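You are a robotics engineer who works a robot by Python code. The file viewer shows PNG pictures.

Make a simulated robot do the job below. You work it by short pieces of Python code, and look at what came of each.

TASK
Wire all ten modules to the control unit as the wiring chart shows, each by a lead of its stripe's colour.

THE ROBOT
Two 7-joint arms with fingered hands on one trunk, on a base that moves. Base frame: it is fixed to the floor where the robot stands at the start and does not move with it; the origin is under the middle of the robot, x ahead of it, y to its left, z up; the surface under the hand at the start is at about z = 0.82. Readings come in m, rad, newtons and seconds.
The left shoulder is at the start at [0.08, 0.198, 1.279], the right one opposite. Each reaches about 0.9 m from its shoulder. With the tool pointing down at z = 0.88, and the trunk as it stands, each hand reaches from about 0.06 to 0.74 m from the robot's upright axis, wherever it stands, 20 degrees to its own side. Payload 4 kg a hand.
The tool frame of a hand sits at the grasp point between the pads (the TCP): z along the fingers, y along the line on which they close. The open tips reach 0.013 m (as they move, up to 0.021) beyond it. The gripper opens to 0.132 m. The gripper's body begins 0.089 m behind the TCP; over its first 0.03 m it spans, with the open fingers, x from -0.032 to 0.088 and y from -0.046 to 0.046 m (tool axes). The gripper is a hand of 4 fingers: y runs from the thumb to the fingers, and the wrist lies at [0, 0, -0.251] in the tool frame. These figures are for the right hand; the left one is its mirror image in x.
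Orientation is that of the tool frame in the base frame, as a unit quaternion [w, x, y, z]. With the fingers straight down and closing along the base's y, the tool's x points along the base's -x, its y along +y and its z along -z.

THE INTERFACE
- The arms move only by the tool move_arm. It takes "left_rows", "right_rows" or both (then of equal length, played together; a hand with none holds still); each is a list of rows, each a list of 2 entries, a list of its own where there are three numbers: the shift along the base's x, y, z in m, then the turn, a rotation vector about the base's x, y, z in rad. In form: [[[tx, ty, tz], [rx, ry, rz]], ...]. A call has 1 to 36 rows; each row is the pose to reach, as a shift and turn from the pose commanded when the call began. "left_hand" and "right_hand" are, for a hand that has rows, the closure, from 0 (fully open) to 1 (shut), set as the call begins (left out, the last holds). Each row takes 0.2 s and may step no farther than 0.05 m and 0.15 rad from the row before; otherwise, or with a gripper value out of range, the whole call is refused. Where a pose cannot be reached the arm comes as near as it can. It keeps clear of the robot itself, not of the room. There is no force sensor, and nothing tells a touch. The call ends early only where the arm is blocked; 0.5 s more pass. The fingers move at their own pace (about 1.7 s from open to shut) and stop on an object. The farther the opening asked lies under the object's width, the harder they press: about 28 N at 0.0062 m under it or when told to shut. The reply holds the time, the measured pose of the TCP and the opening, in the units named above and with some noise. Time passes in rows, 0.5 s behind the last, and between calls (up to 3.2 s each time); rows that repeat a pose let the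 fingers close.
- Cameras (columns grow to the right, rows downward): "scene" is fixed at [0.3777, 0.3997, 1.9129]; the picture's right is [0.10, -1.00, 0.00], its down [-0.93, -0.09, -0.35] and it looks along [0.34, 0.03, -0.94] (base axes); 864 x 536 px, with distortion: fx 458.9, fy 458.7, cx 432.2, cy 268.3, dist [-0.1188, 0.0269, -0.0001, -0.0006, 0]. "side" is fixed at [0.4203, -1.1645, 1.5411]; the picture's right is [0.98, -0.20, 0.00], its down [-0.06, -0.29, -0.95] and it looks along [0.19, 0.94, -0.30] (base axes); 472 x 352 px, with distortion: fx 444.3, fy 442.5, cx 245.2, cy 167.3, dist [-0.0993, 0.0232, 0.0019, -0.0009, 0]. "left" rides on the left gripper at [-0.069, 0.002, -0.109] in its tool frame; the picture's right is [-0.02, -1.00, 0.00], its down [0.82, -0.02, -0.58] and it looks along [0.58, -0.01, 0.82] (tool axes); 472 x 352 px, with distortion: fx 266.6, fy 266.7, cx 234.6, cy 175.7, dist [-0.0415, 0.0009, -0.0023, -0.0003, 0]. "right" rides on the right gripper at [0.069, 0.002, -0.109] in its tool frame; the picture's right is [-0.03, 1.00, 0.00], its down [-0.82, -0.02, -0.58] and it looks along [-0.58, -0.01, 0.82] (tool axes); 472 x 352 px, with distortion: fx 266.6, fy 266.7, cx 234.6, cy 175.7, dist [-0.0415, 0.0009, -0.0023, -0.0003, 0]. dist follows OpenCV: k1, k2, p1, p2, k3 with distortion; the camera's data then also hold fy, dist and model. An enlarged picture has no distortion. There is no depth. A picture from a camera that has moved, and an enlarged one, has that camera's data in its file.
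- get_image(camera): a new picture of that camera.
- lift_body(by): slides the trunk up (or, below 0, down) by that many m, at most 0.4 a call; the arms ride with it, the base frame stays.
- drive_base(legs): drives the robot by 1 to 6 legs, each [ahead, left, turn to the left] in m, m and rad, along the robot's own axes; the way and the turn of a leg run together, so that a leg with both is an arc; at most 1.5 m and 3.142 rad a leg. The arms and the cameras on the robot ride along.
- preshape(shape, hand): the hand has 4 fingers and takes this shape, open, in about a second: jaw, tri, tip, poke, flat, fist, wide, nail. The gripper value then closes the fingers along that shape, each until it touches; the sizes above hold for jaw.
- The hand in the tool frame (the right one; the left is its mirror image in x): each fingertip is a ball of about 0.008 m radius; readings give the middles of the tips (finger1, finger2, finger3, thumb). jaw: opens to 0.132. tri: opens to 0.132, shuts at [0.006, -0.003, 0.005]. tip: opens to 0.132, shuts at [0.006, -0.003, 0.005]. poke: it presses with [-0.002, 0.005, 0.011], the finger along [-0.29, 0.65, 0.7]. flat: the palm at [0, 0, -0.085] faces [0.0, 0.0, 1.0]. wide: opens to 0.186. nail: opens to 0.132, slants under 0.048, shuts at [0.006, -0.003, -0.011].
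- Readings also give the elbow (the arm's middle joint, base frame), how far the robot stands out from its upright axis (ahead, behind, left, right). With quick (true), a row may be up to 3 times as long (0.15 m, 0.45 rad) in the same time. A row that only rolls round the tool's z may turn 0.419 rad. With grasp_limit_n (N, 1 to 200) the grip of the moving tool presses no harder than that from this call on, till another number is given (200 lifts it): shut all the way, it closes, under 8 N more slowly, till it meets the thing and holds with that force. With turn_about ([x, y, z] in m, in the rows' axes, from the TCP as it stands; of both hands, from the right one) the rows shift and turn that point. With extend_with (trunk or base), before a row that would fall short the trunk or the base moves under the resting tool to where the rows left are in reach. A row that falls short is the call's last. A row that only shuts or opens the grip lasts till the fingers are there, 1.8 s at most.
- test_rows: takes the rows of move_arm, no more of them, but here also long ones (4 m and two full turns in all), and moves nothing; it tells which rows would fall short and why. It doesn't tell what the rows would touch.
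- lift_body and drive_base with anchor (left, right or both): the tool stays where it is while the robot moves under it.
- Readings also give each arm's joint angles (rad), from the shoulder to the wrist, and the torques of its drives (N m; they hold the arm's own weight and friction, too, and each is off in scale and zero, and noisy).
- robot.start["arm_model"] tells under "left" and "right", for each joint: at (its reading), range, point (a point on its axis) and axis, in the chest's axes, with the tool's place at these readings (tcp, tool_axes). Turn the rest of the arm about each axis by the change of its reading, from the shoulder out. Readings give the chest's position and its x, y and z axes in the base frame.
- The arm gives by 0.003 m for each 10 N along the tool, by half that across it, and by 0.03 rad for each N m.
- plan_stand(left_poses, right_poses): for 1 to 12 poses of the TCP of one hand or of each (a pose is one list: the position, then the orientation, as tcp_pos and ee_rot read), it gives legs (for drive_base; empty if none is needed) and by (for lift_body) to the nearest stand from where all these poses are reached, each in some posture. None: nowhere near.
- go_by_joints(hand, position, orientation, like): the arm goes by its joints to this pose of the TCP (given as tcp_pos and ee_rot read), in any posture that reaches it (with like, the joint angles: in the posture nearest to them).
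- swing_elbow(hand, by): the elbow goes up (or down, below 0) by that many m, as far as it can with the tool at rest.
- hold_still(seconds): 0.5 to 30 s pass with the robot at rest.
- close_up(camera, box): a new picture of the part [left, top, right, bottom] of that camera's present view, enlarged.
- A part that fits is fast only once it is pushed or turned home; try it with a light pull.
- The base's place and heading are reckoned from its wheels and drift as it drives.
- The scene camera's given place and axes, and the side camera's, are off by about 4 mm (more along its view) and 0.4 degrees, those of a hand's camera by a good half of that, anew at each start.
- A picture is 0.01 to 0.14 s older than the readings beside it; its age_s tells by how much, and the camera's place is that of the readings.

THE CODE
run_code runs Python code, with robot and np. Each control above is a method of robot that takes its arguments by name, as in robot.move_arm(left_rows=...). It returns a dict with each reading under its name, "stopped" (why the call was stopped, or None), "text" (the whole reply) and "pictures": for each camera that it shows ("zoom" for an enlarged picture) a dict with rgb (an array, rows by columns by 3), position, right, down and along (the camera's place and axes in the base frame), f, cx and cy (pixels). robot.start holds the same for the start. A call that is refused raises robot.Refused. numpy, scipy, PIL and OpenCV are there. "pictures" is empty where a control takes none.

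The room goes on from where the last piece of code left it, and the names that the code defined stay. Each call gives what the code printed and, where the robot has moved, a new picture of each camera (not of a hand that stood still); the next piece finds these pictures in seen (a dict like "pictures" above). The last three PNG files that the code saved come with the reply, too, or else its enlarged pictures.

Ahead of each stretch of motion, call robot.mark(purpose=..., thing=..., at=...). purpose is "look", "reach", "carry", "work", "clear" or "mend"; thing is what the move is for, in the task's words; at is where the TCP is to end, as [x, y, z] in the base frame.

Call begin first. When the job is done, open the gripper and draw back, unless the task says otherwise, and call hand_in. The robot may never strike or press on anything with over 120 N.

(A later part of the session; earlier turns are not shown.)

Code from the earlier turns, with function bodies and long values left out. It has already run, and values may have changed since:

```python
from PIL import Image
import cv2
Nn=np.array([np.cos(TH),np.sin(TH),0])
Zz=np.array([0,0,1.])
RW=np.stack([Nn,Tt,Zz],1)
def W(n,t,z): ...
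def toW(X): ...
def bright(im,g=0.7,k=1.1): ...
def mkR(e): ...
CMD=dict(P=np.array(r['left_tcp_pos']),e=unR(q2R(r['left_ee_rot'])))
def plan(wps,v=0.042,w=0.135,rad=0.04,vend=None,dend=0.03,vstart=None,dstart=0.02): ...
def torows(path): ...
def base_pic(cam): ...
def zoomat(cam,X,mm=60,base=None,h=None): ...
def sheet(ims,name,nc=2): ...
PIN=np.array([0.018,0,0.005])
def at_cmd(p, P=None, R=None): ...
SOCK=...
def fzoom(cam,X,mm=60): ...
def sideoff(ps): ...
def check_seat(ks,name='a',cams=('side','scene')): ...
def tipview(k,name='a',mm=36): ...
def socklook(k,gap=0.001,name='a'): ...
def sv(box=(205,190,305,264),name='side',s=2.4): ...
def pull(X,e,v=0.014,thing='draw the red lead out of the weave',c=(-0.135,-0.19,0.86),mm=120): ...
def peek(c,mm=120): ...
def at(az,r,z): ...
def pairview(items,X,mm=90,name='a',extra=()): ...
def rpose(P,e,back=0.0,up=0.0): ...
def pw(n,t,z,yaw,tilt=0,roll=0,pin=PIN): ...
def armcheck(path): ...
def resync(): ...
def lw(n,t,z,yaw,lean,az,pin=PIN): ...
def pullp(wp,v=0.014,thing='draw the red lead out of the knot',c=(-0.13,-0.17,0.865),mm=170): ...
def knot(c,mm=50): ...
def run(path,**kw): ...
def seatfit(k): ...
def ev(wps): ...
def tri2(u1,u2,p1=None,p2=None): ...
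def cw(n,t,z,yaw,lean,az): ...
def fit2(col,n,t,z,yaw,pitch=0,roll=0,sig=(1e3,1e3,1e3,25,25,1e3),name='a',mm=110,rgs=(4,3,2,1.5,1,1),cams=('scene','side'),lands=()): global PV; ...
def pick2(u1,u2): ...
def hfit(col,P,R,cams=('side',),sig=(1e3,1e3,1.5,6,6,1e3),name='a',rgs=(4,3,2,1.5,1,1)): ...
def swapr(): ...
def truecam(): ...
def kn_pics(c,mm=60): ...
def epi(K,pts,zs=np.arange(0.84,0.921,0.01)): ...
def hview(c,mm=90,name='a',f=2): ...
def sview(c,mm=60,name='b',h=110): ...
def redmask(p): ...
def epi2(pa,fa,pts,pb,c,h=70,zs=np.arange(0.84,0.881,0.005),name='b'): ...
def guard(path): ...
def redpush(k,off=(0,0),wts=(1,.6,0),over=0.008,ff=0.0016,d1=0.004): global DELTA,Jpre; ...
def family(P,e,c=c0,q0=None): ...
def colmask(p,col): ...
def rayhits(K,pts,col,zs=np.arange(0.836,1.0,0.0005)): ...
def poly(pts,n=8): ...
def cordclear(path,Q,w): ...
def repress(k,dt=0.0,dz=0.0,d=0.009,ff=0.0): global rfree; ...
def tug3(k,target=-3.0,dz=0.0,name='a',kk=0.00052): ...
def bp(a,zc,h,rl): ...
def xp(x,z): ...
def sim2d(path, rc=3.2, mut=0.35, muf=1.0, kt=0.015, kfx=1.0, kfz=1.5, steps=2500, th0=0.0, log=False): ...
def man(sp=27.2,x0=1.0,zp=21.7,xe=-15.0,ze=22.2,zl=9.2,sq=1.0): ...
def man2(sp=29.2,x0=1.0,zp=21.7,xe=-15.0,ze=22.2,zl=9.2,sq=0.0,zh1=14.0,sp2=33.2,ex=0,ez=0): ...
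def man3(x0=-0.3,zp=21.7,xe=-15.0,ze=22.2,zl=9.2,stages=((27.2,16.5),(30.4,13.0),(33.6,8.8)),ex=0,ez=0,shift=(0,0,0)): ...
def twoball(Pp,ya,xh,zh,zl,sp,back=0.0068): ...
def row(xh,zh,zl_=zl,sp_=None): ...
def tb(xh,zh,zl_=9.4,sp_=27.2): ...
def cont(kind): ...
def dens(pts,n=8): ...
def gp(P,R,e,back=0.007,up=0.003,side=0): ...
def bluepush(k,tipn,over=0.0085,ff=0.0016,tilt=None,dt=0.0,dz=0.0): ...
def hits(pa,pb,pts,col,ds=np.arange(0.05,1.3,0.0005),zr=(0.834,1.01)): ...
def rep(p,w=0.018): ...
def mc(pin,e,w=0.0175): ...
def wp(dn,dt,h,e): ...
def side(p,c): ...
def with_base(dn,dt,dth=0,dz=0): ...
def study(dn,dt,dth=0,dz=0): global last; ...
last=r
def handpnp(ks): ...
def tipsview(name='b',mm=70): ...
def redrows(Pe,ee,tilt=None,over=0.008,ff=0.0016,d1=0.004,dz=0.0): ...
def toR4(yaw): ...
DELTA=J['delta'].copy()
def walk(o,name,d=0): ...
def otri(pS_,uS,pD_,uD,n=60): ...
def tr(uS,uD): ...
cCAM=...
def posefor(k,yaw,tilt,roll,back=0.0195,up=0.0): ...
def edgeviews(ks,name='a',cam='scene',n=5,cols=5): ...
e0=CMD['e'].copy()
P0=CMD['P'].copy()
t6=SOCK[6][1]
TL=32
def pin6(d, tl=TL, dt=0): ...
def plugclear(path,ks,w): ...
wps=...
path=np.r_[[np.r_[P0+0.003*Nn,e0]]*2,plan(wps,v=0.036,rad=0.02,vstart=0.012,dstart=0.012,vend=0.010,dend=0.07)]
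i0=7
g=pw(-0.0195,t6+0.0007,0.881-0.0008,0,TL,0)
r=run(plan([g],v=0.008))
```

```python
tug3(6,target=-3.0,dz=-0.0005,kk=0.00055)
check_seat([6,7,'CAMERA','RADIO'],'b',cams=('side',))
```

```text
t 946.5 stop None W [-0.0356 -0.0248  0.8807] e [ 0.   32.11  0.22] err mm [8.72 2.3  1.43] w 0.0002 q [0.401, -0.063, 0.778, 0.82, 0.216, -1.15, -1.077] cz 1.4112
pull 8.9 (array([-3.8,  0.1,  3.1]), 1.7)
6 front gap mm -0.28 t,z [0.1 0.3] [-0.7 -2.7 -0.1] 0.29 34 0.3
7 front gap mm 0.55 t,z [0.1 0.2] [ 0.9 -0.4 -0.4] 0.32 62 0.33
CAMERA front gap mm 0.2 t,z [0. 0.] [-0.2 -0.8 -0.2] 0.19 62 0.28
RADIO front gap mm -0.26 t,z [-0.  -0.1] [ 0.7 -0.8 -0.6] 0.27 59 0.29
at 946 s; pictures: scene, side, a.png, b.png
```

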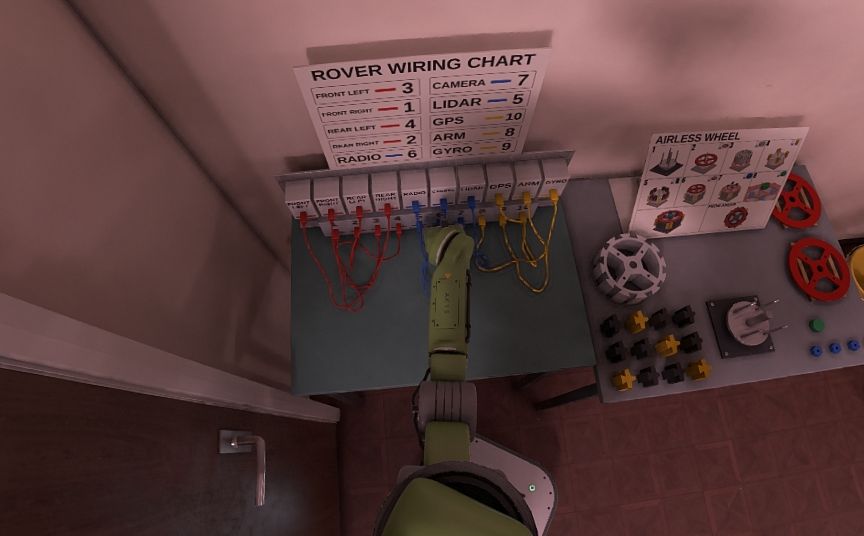

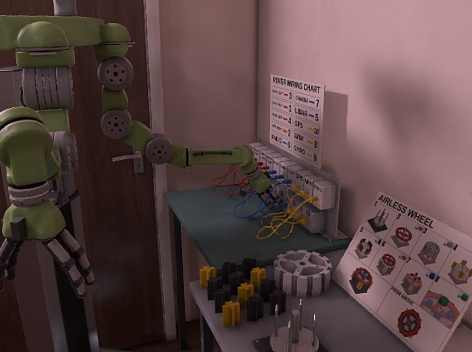

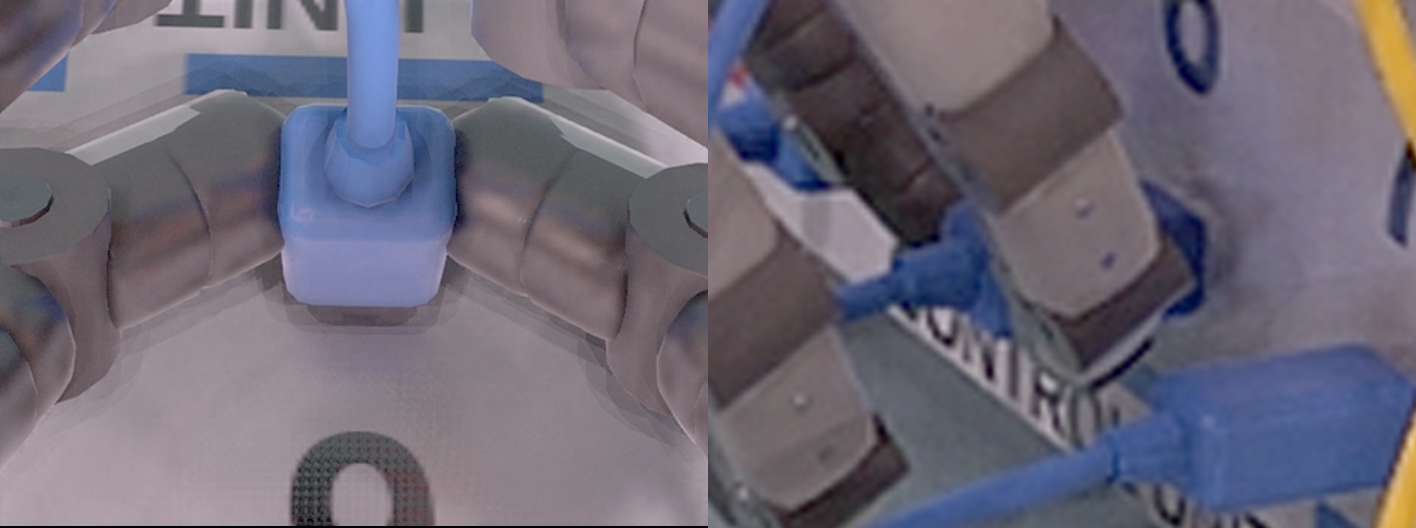

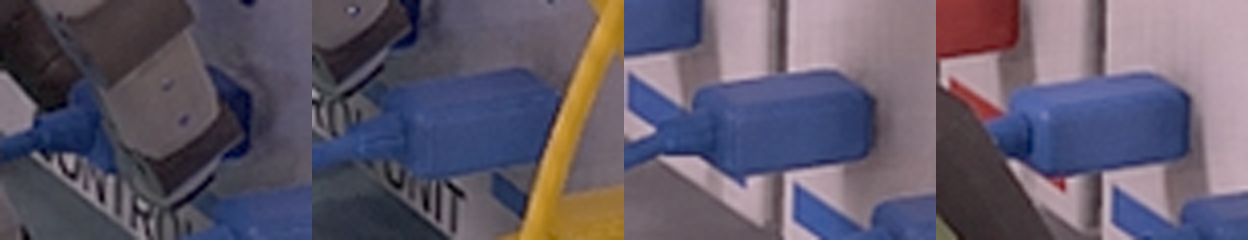

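```python
Pr=CMD['P']+0.0018*Nn-0.0012*Zz;er=CMD['e'].copy()
wps=[pin6(0.02,dt=0.0007),pin6(0.045),pw(-0.060,-0.0265,0.972,-14,25,0),pw(-0.068,-0.0265,1.04,-14,24,0)]
path=np.r_[[np.r_[Pr,er]]*2,plan(wps,v=0.028,rad=0.02,vstart=0.008,dstart=0.015)]
print(len(path),guard(path),plugclear(path[5:],['RADIO','CAMERA','LIDAR',5,6,7],0.0177))
robot.mark(purpose='clear',thing='blue plug in port 6',at=path[-1][:3].tolist())
r=run(path,hand=0.85)
check_seat([5,6,7,'RADIO','CAMERA','LIDAR'],'a',cams=('side',))
sview((-0.07,-0.026,0.96),200,'b',h=170)
```

```text
12 (np.float64(0.0621), 11, np.float64(-1.88), np.float64(-1.21), np.float64(-1.04)) {'RADIO': 17.6, 'CAMERA': 20.9, 'LIDAR': 33.2, 5: 31.0, 6: 21.3, 7: 31.3}
t 949.2 stop None W [-0.0851 -0.0225  1.0405] e [-13.83  24.26  -0.16] err mm [ 6.82  1.37 -0.81] w 0.0202 q [0.464, -0.264, 1.257, 0.972, 0.665, -1.873, -1.119] cz 1.4103
5 front gap mm -0.21 t,z [-0.1 -0.1] [ 0.6 -0.  -0.3] 0.14 58 0.29
6 front gap mm -0.01 t,z [0.1 0.2] [ 0.2 -0.5 -0.4] 0.15 60 0.29
7 front gap mm 0.78 t,z [0.1 0.3] [ 0.8 -0.4 -0.5] 0.4 61 0.35
RADIO front gap mm -0.17 t,z [-0.  -0.1] [ 0.8 -0.2 -0.7] 0.32 59 0.29
CAMERA front gap mm 0.22 t,z [0. 0.] [-0.2 -0.8 -0.2] 0.16 62 0.28
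LIDAR front gap mm -0.03 t,z [0.  0.1] [-0.5 -0.8 -0.2] 0.21 65 0.27
at 949 s; pictures: scene, left, side, a.png, b.png
```

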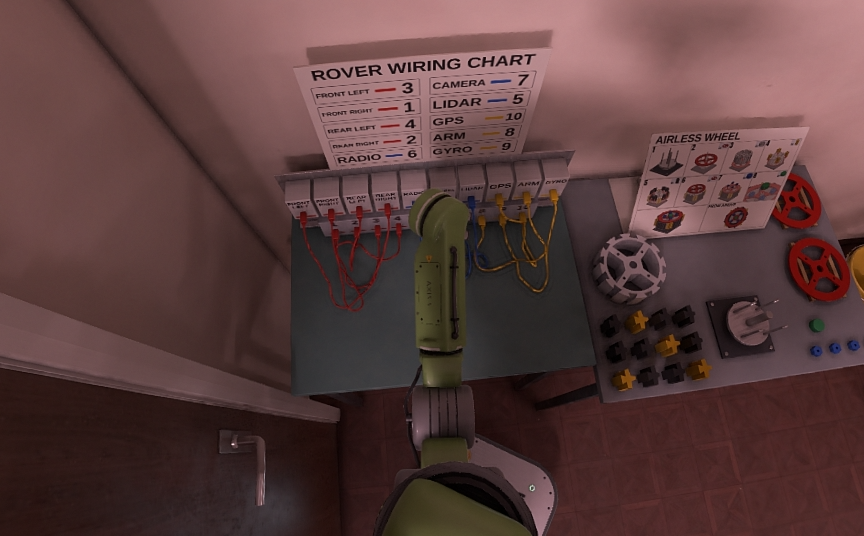

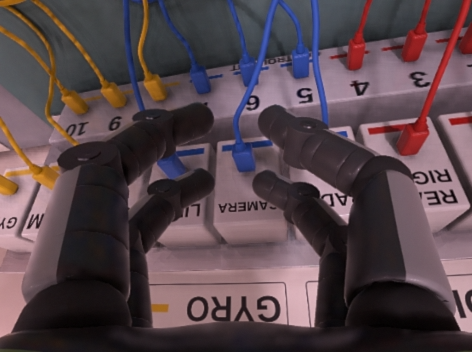

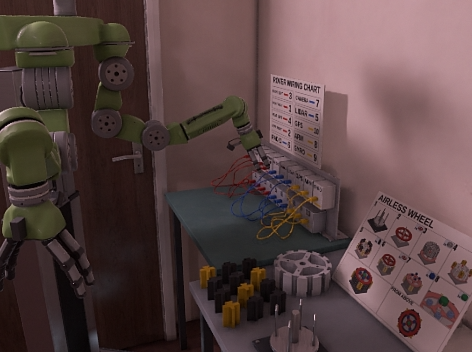

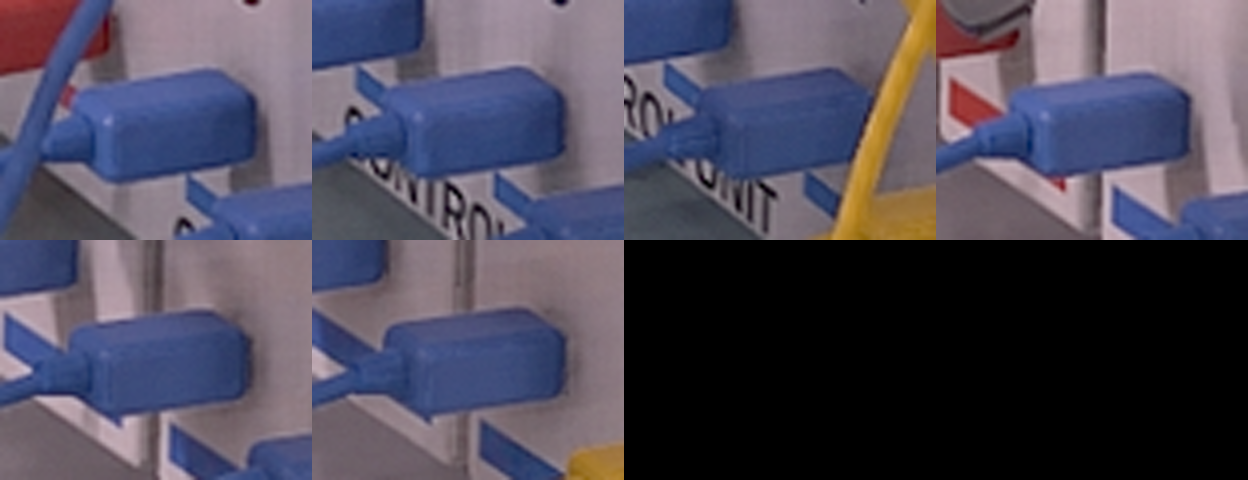

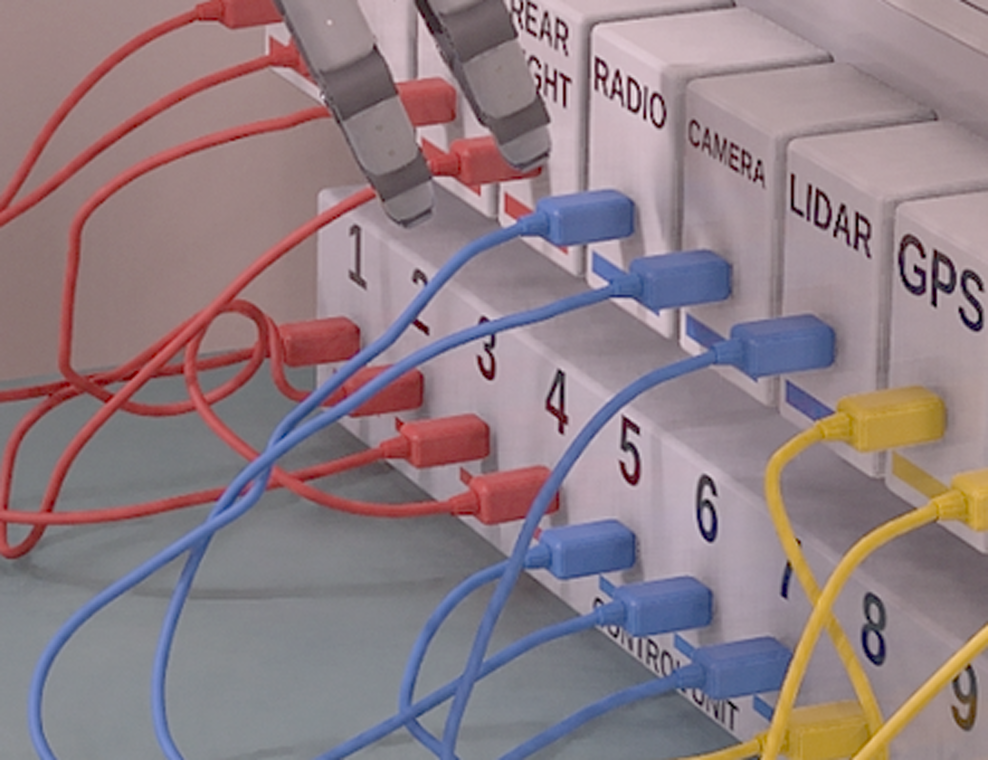

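```python
Pt=CMD['P']+RW@DELTA;Rt=mkR(CMD['e']);b=at_cmd(base_pic('left'),Pt,Rt);ims=[]
for k in (7,6,5,8,4,3):
    z=zoomat('left',W(*SOCK[k])-0.008*Nn,45,b);ims.append(bright(z['rgb'],.6))
sheet(ims,'a',3)
def tryend(wps):
    p=plan(wps,v=0.035,rad=0.04);return p,guard(p),robot.test_rows(left_rows=torows(p))['text'][:80]
for wp_ in ([pw(-0.19,0.0,1.09,-10,30,0)],[pw(-0.20,0.06,1.09,-10,24,0)],[pw(-0.22,0.10,1.08,-10,24,0)],[pw(-0.24,0.10,1.08,-10,15,0)]):
    p,g_,t_=tryend(wp_);print(len(p),g_,t_)
```

```text
7 (np.float64(-0.0325), 6, np.float64(-1.93), np.float64(-1.11), np.float64(-1.05)) every row is in reach
left fingertips at the last pose, as now bent (base frame)
7 (np.float64(-0.0148), 6, np.float64(-2.13), np.float64(-1.12), np.float64(-1.1)) every row is in reach
left fingertips at the last pose, as now bent (base frame)
8 (np.float64(-0.0053), 5, np.float64(-2.12), np.float64(-1.26), np.float64(-1.11)) every row is in reach
left fingertips at the last pose, as now bent (base frame)
9 (np.float64(-0.008), 6, np.float64(-2.35), np.float64(-1.11), np.float64(-1.08)) every row is in reach
left fingertips at the last pose, as now bent (base frame)
at 949 s; pictures: scene, side, a.png
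```

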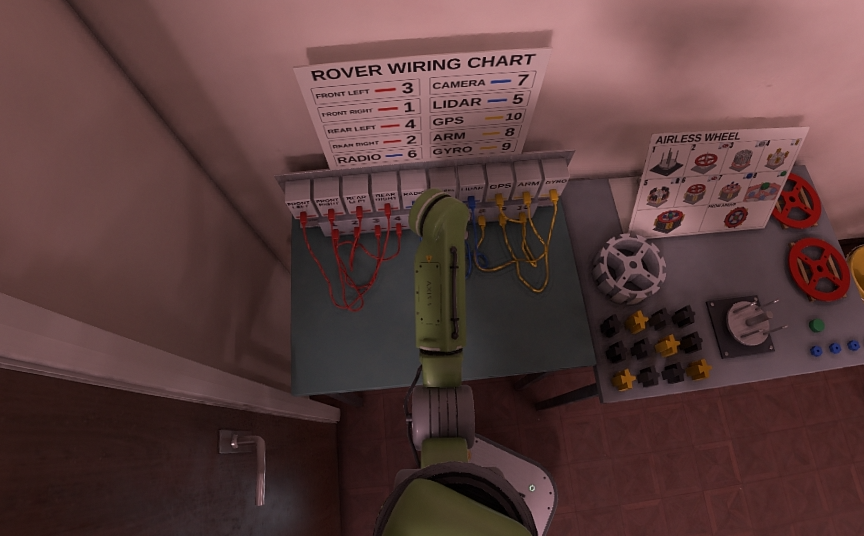

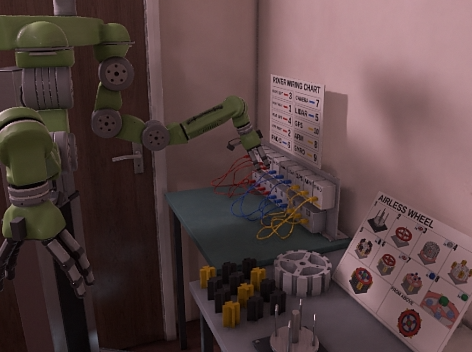

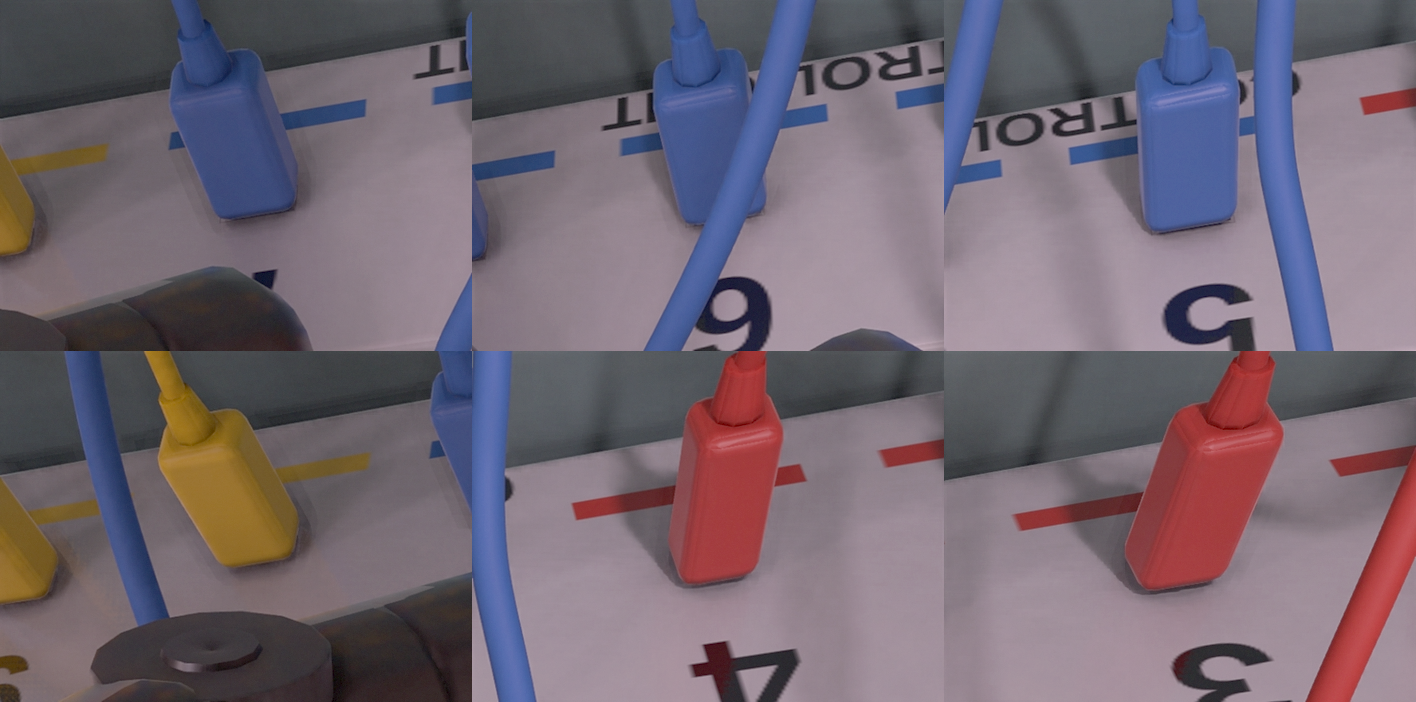

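```python
for wp_ in ([pw(-0.17,0.12,1.08,-8,15,0)],[pw(-0.18,0.18,1.08,-6,12,0)],[pw(-0.20,0.22,1.08,-5,12,0)],[pw(-0.21,0.26,1.08,-5,12,0)],[pw(-0.13,0.10,1.075,-8,16,0),pw(-0.23,0.26,1.08,-5,12,0)]):
    p,g_,t_=tryend(wp_);print(len(p),g_,t_[:22])
```

```text
8 (np.float64(0.0215), 5, np.float64(-2.32), np.float64(-1.11), np.float64(-1.08)) every row is in reach

9 (np.float64(0.0305), 4, np.float64(-2.4), np.float64(-1.14), np.float64(-1.11)) every row is in reach

11 (np.float64(0.0292), 4, np.float64(-2.42), np.float64(-1.21), np.float64(-1.11)) every row is in reach

12 (np.float64(0.0307), 4, np.float64(-2.43), np.float64(-1.3), np.float64(-1.12)) every row is in reach

12 (np.float64(0.034), 4, np.float64(-2.46), np.float64(-1.31), np.float64(-1.08)) every row is in reach
at 949 s; pictures: scene, side
```

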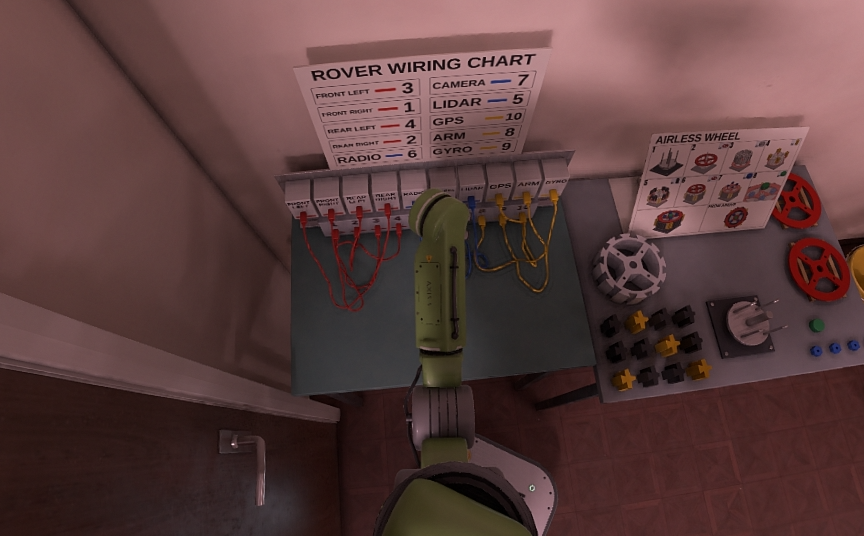

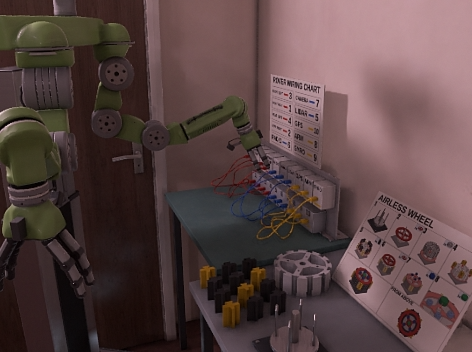

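```python
p=plan([pw(-0.20,0.22,1.085,-5,14,0)],v=0.035);print(guard(p))
robot.mark(purpose='clear',thing='wired modules and control unit',at=p[-1][:3].tolist())
r=run(p,hand=0.0)
check_seat([1,2,3,4,5,6,7,8,9,10],'a')
check_seat(['FL','FR','RL','RR','RADIO','CAMERA','LIDAR','GPS','ARM','GYRO'],'b')
```

```text
(np.float64(0.0279), 4, np.float64(-2.39), np.float64(-1.23), np.float64(-1.11))
t 951.8 stop None W [-0.2179  0.2231  1.0899] e [-4.79 14.36 -0.24] err mm [6.79 3.23 0.34] w 0.1312 q [1.093, -0.492, 1.59, 0.986, 1.07, -2.402, -1.223] cz 1.4082
1 front gap mm 0.15 t,z [0.2 0.1] [ 0.7 -1.  -0. ] 0.21 118 0.15
2 front gap mm -0.29 t,z [-0.2 -0.1] [-4.2  1.7  0.4] 0.77 148 0.16
3 front gap mm 0.36 t,z [ 0.2 -0. ] [ 0.7 -0.4  1.3] 0.19 151 0.14
4 front gap mm 0.13 t,z [-0.2 -0.1] [ 0.8  2.1 -2.2] 0.43 148 0.15
5 front gap mm -0.15 t,z [-0.4 -0.1] [ 0.9 -0.2  0.4] 0.22 151 0.13
6 front gap mm -0.01 t,z [-0.2  0.2] [ 0.4 -0.7 -1.4] 0.2 148 0.12
7 front gap mm 0.18 t,z [-0.1  0.3] [-0.5  0.1 -2.2] 0.24 159 0.13
8 front gap mm -0.24 t,z [0.  0.1] [-0.7  0.1 -1.6] 0.34 153 0.13
9 front gap mm -0.04 t,z [0.1 0.1] [-0.3  0.6 -0.1] 0.19 154 0.12
10 front gap mm -0.18 t,z [0.2 0.2] [ 0.  -0.2 -0.6] 0.2 156 0.11
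FL front gap mm 0.14 t,z [-0.2 -0.5] [0.5 1.  0.2] 0.15 155 0.13
FR front gap mm -0.22 t,z [ 0.2 -0.1] [ 1.2 -1.1  2. ] 0.3 153 0.14
RL front gap mm -0.2 t,z [ 0.2 -0.2] [ 0.5 -0.4  2.3] 0.28 156 0.13
RR front gap mm -0.1 t,z [-0.3 -0.1] [ 1.2 -0.8  1.3] 0.21 159 0.13
RADIO front gap mm 0.08 t,z [-0.5 -0. ] [ 1.7 -0.5 -0.2] 0.22 162 0.12
CAMERA front gap mm 0.14 t,z [-0.   0.1] [-0.4 -0.7 -1.6] 0.18 168 0.11
LIDAR front gap mm -0.12 t,z [-0.2  0.2] [-0.8 -1.  -2.1] 0.28 170 0.11
GPS front gap mm -0.13 t,z [ 0.1 -0.3] [-0.   0.8 -1.3] 0.21 174 0.1
ARM front gap mm 0.19 t,z [-0.3 -0.2] [ 0.6  1.  -1.2] 0.22 166 0.1
GYRO front gap mm -0.08 t,z [ 0.1 -0.1] [-0.   0.7 -0.5] 0.18 168 0.1
at 952 s; pictures: scene, left, side, a.png, b.png
```

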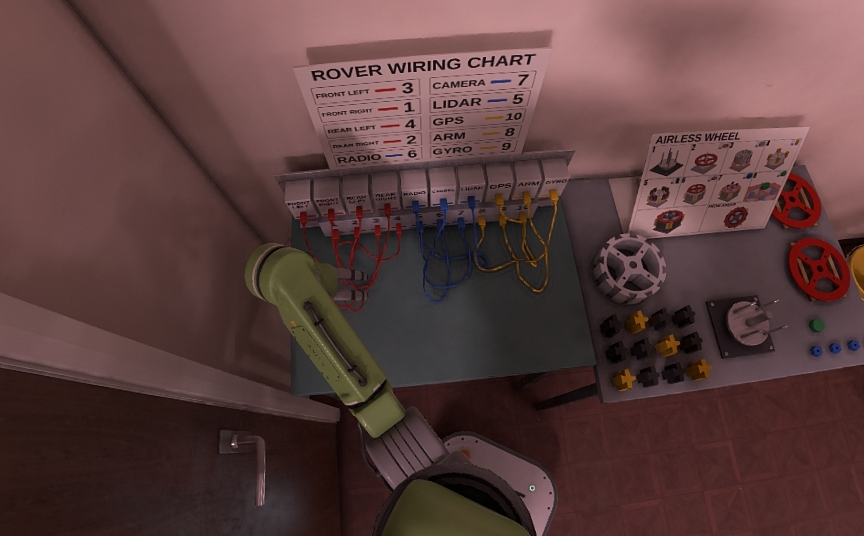

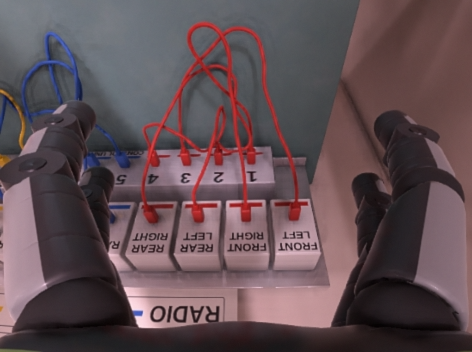

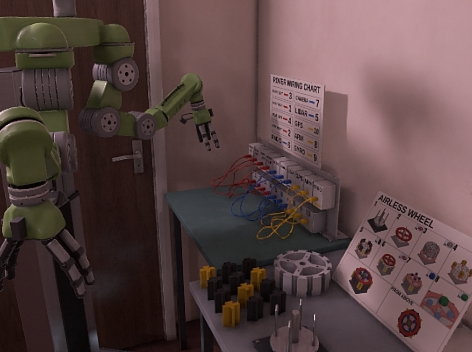

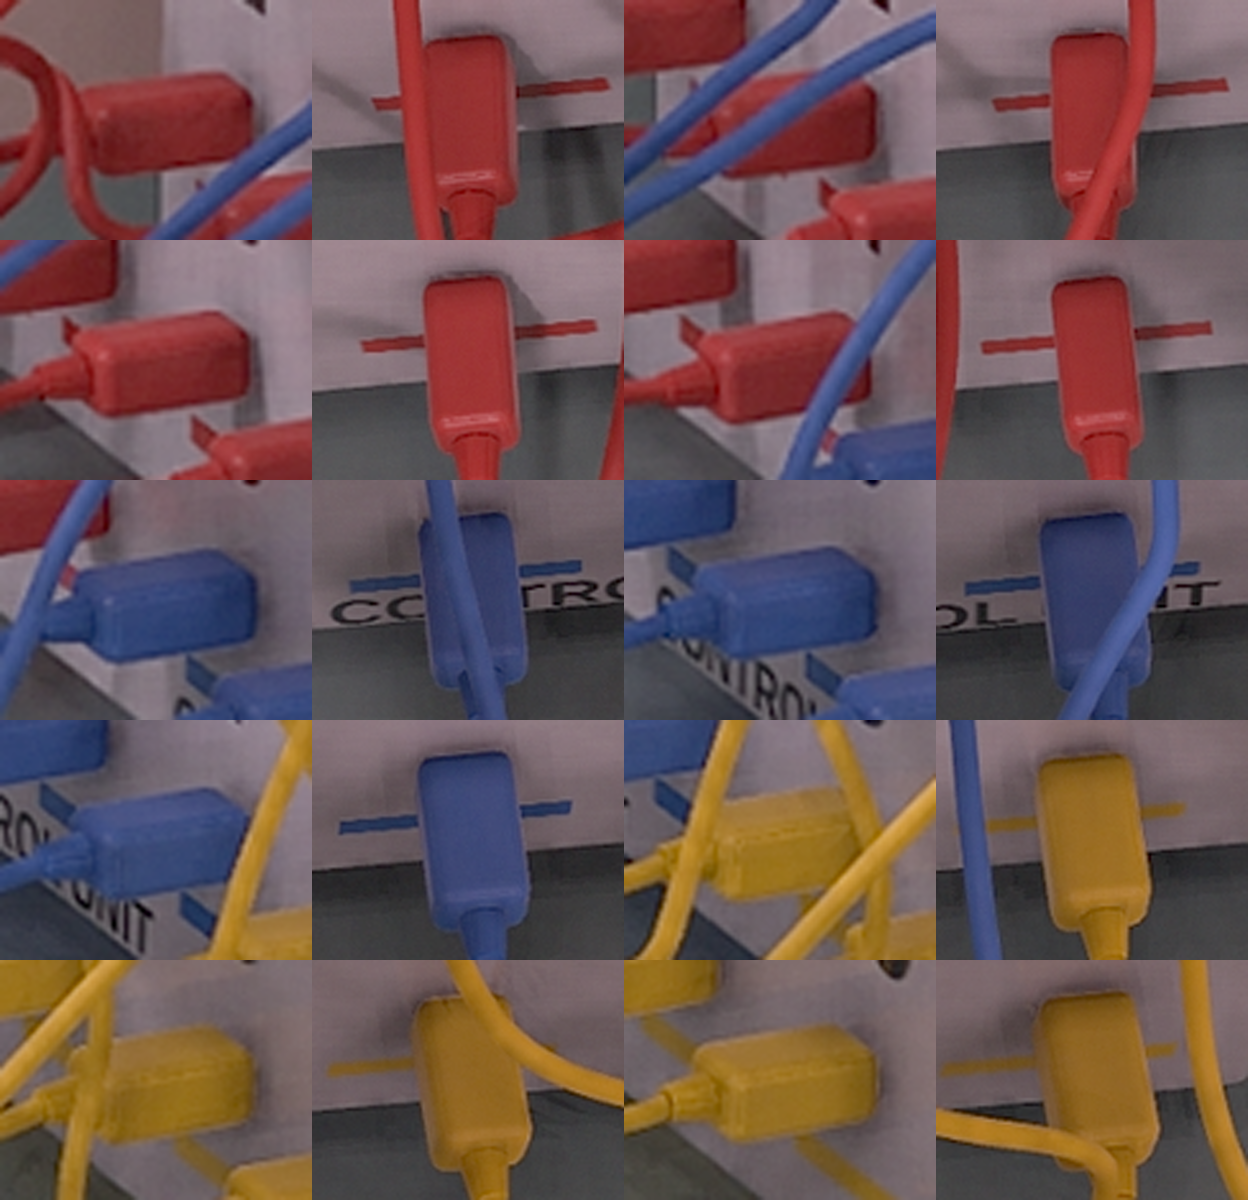

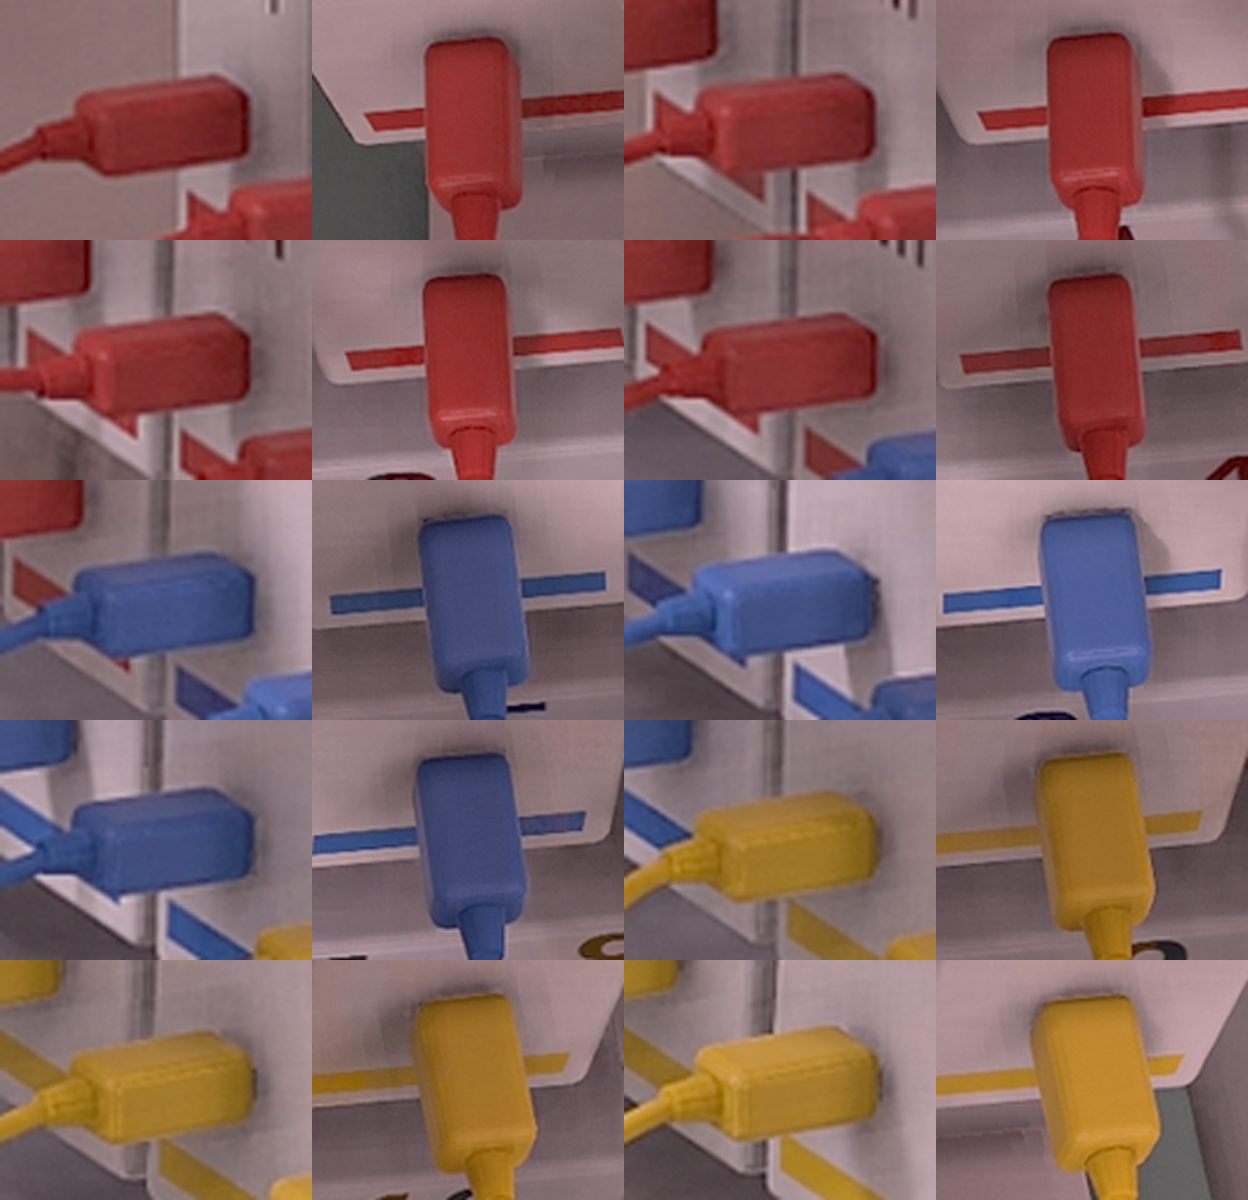

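```python
hview((-0.10,0.19,0.93),270,'a',f=2.4)
b=fzoom('scene',W(-0.09,-0.14,0.92),330);Image.fromarray(cv2.resize(bright(b['rgb'],.55),None,fx=1.6,fy=1.6,interpolation=cv2.INTER_CUBIC)).save('b.png')
b=fzoom('side',W(-0.10,-0.2,0.91),240);Image.fromarray(cv2.resize(bright(b['rgb'],.55),None,fx=2.4,fy=2.4,interpolation=cv2.INTER_CUBIC)).save('c.png')
```

```text
at 952 s; pictures: a.png, b.png, c.png
```

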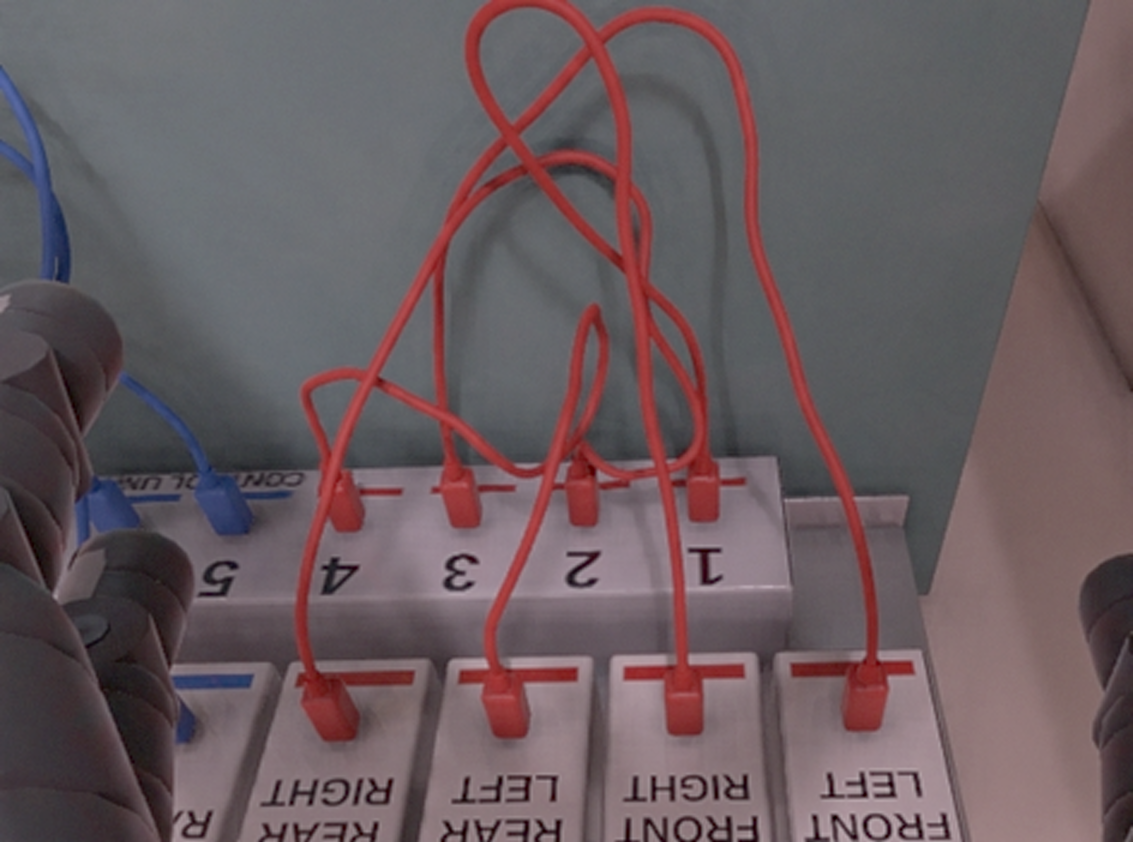

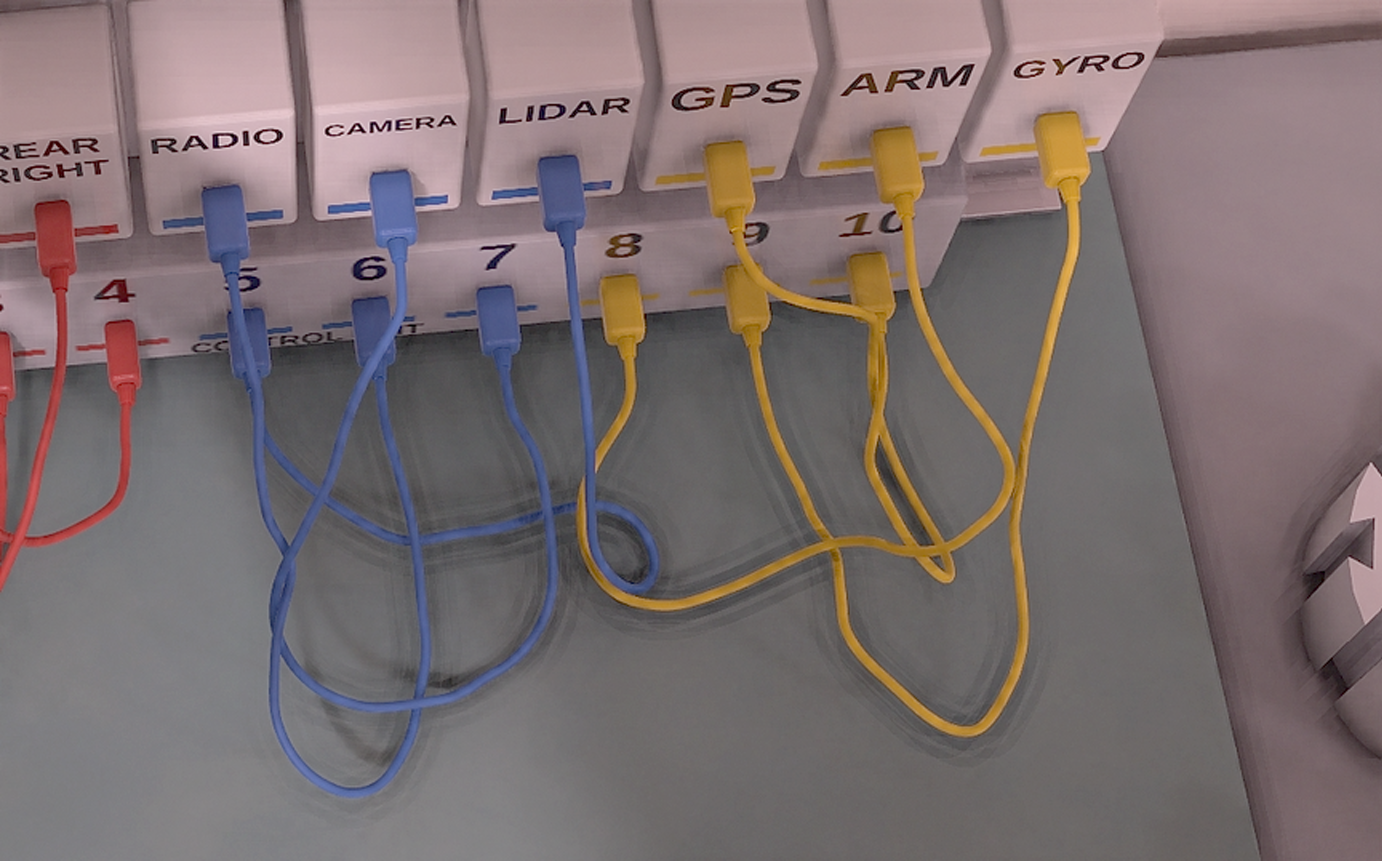

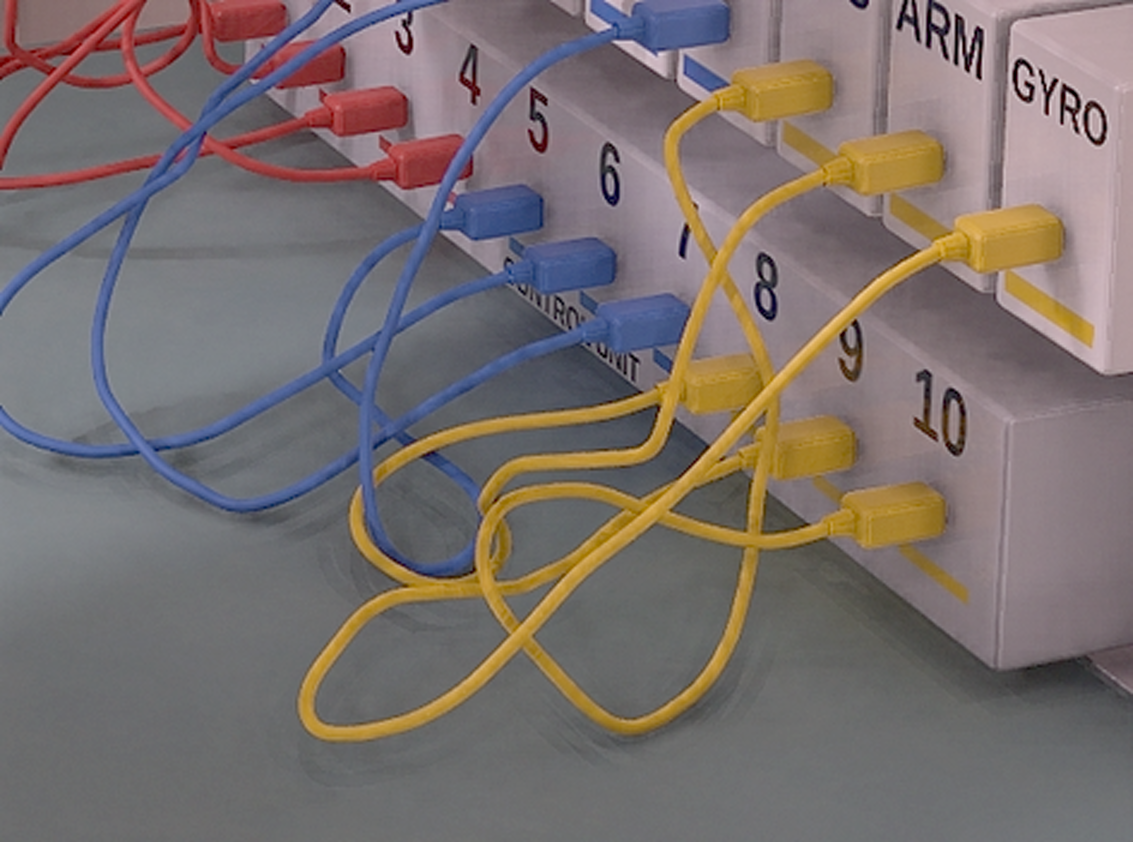

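```python
now=robot.get_image(camera='scene')['pictures']['scene']['rgb'];st=robot.start['pictures']['scene']['rgb']
im=np.vstack([bright(st,.7)[30:430,250:864],bright(now,.7)[30:430,250:864]])
Image.fromarray(cv2.resize(im,None,fx=1.6,fy=1.6,interpolation=cv2.INTER_CUBIC)).save('a.png')
z=robot.close_up(camera='scene',box=[270,40,590,240])['pictures']['zoom']['rgb'];Image.fromarray(bright(z,.7)).save('b.png')
print(last['left_width'],last['right_width'])
```

```text
0.1312 0.1317
at 952 s; pictures: a.png, b.png
```

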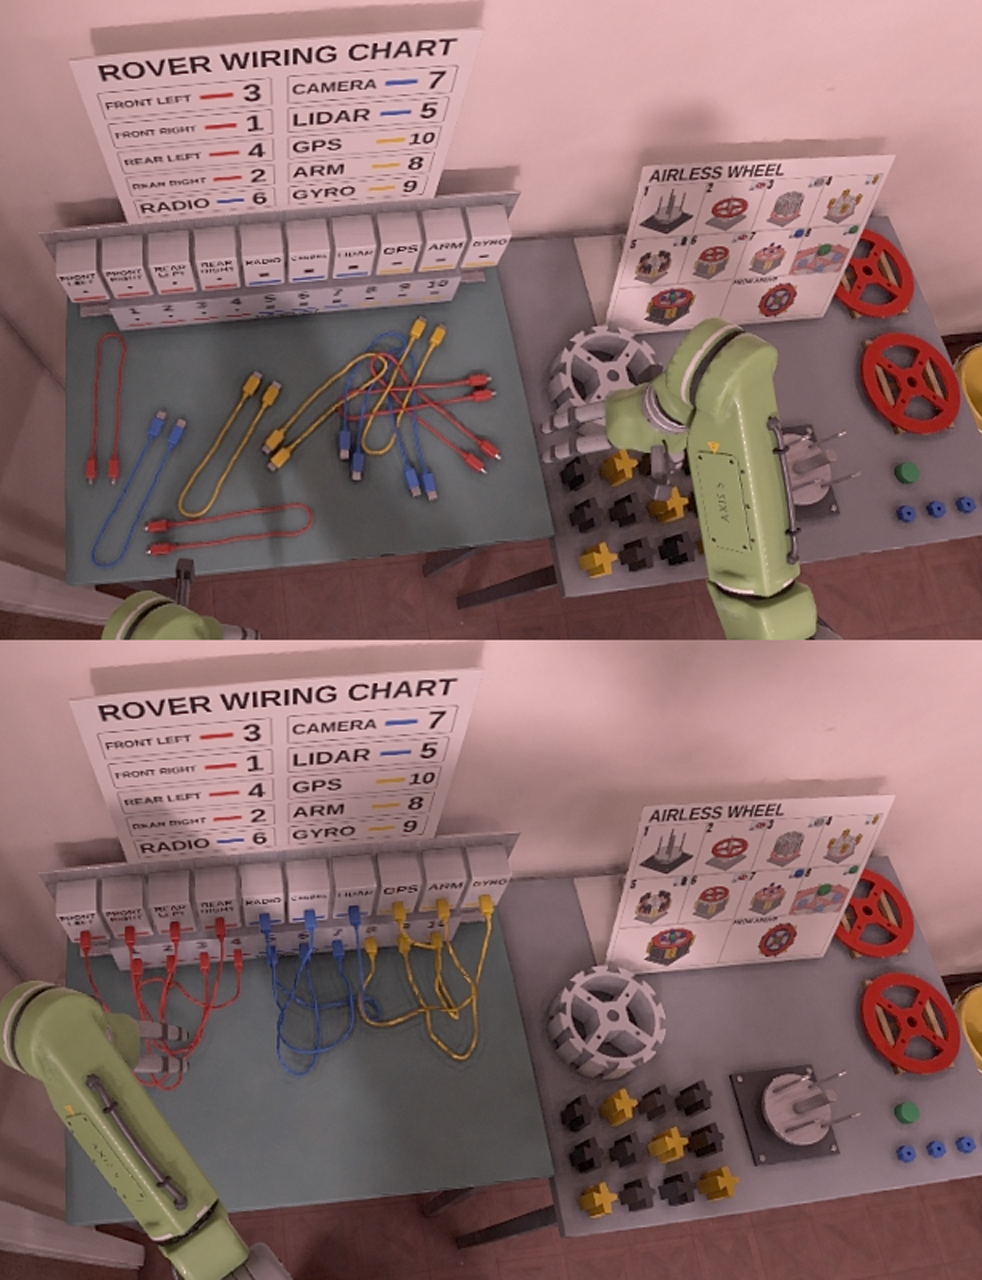

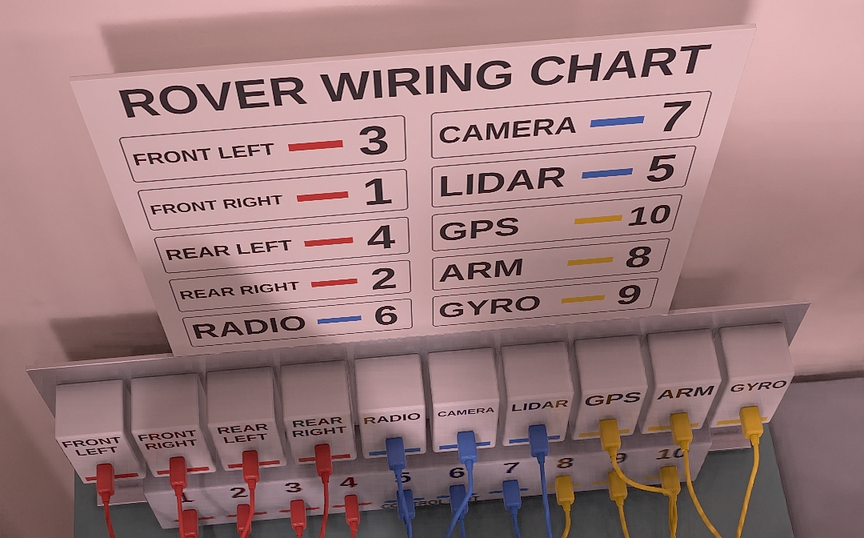

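Request:
hand_in()

```text
Handed in.
```

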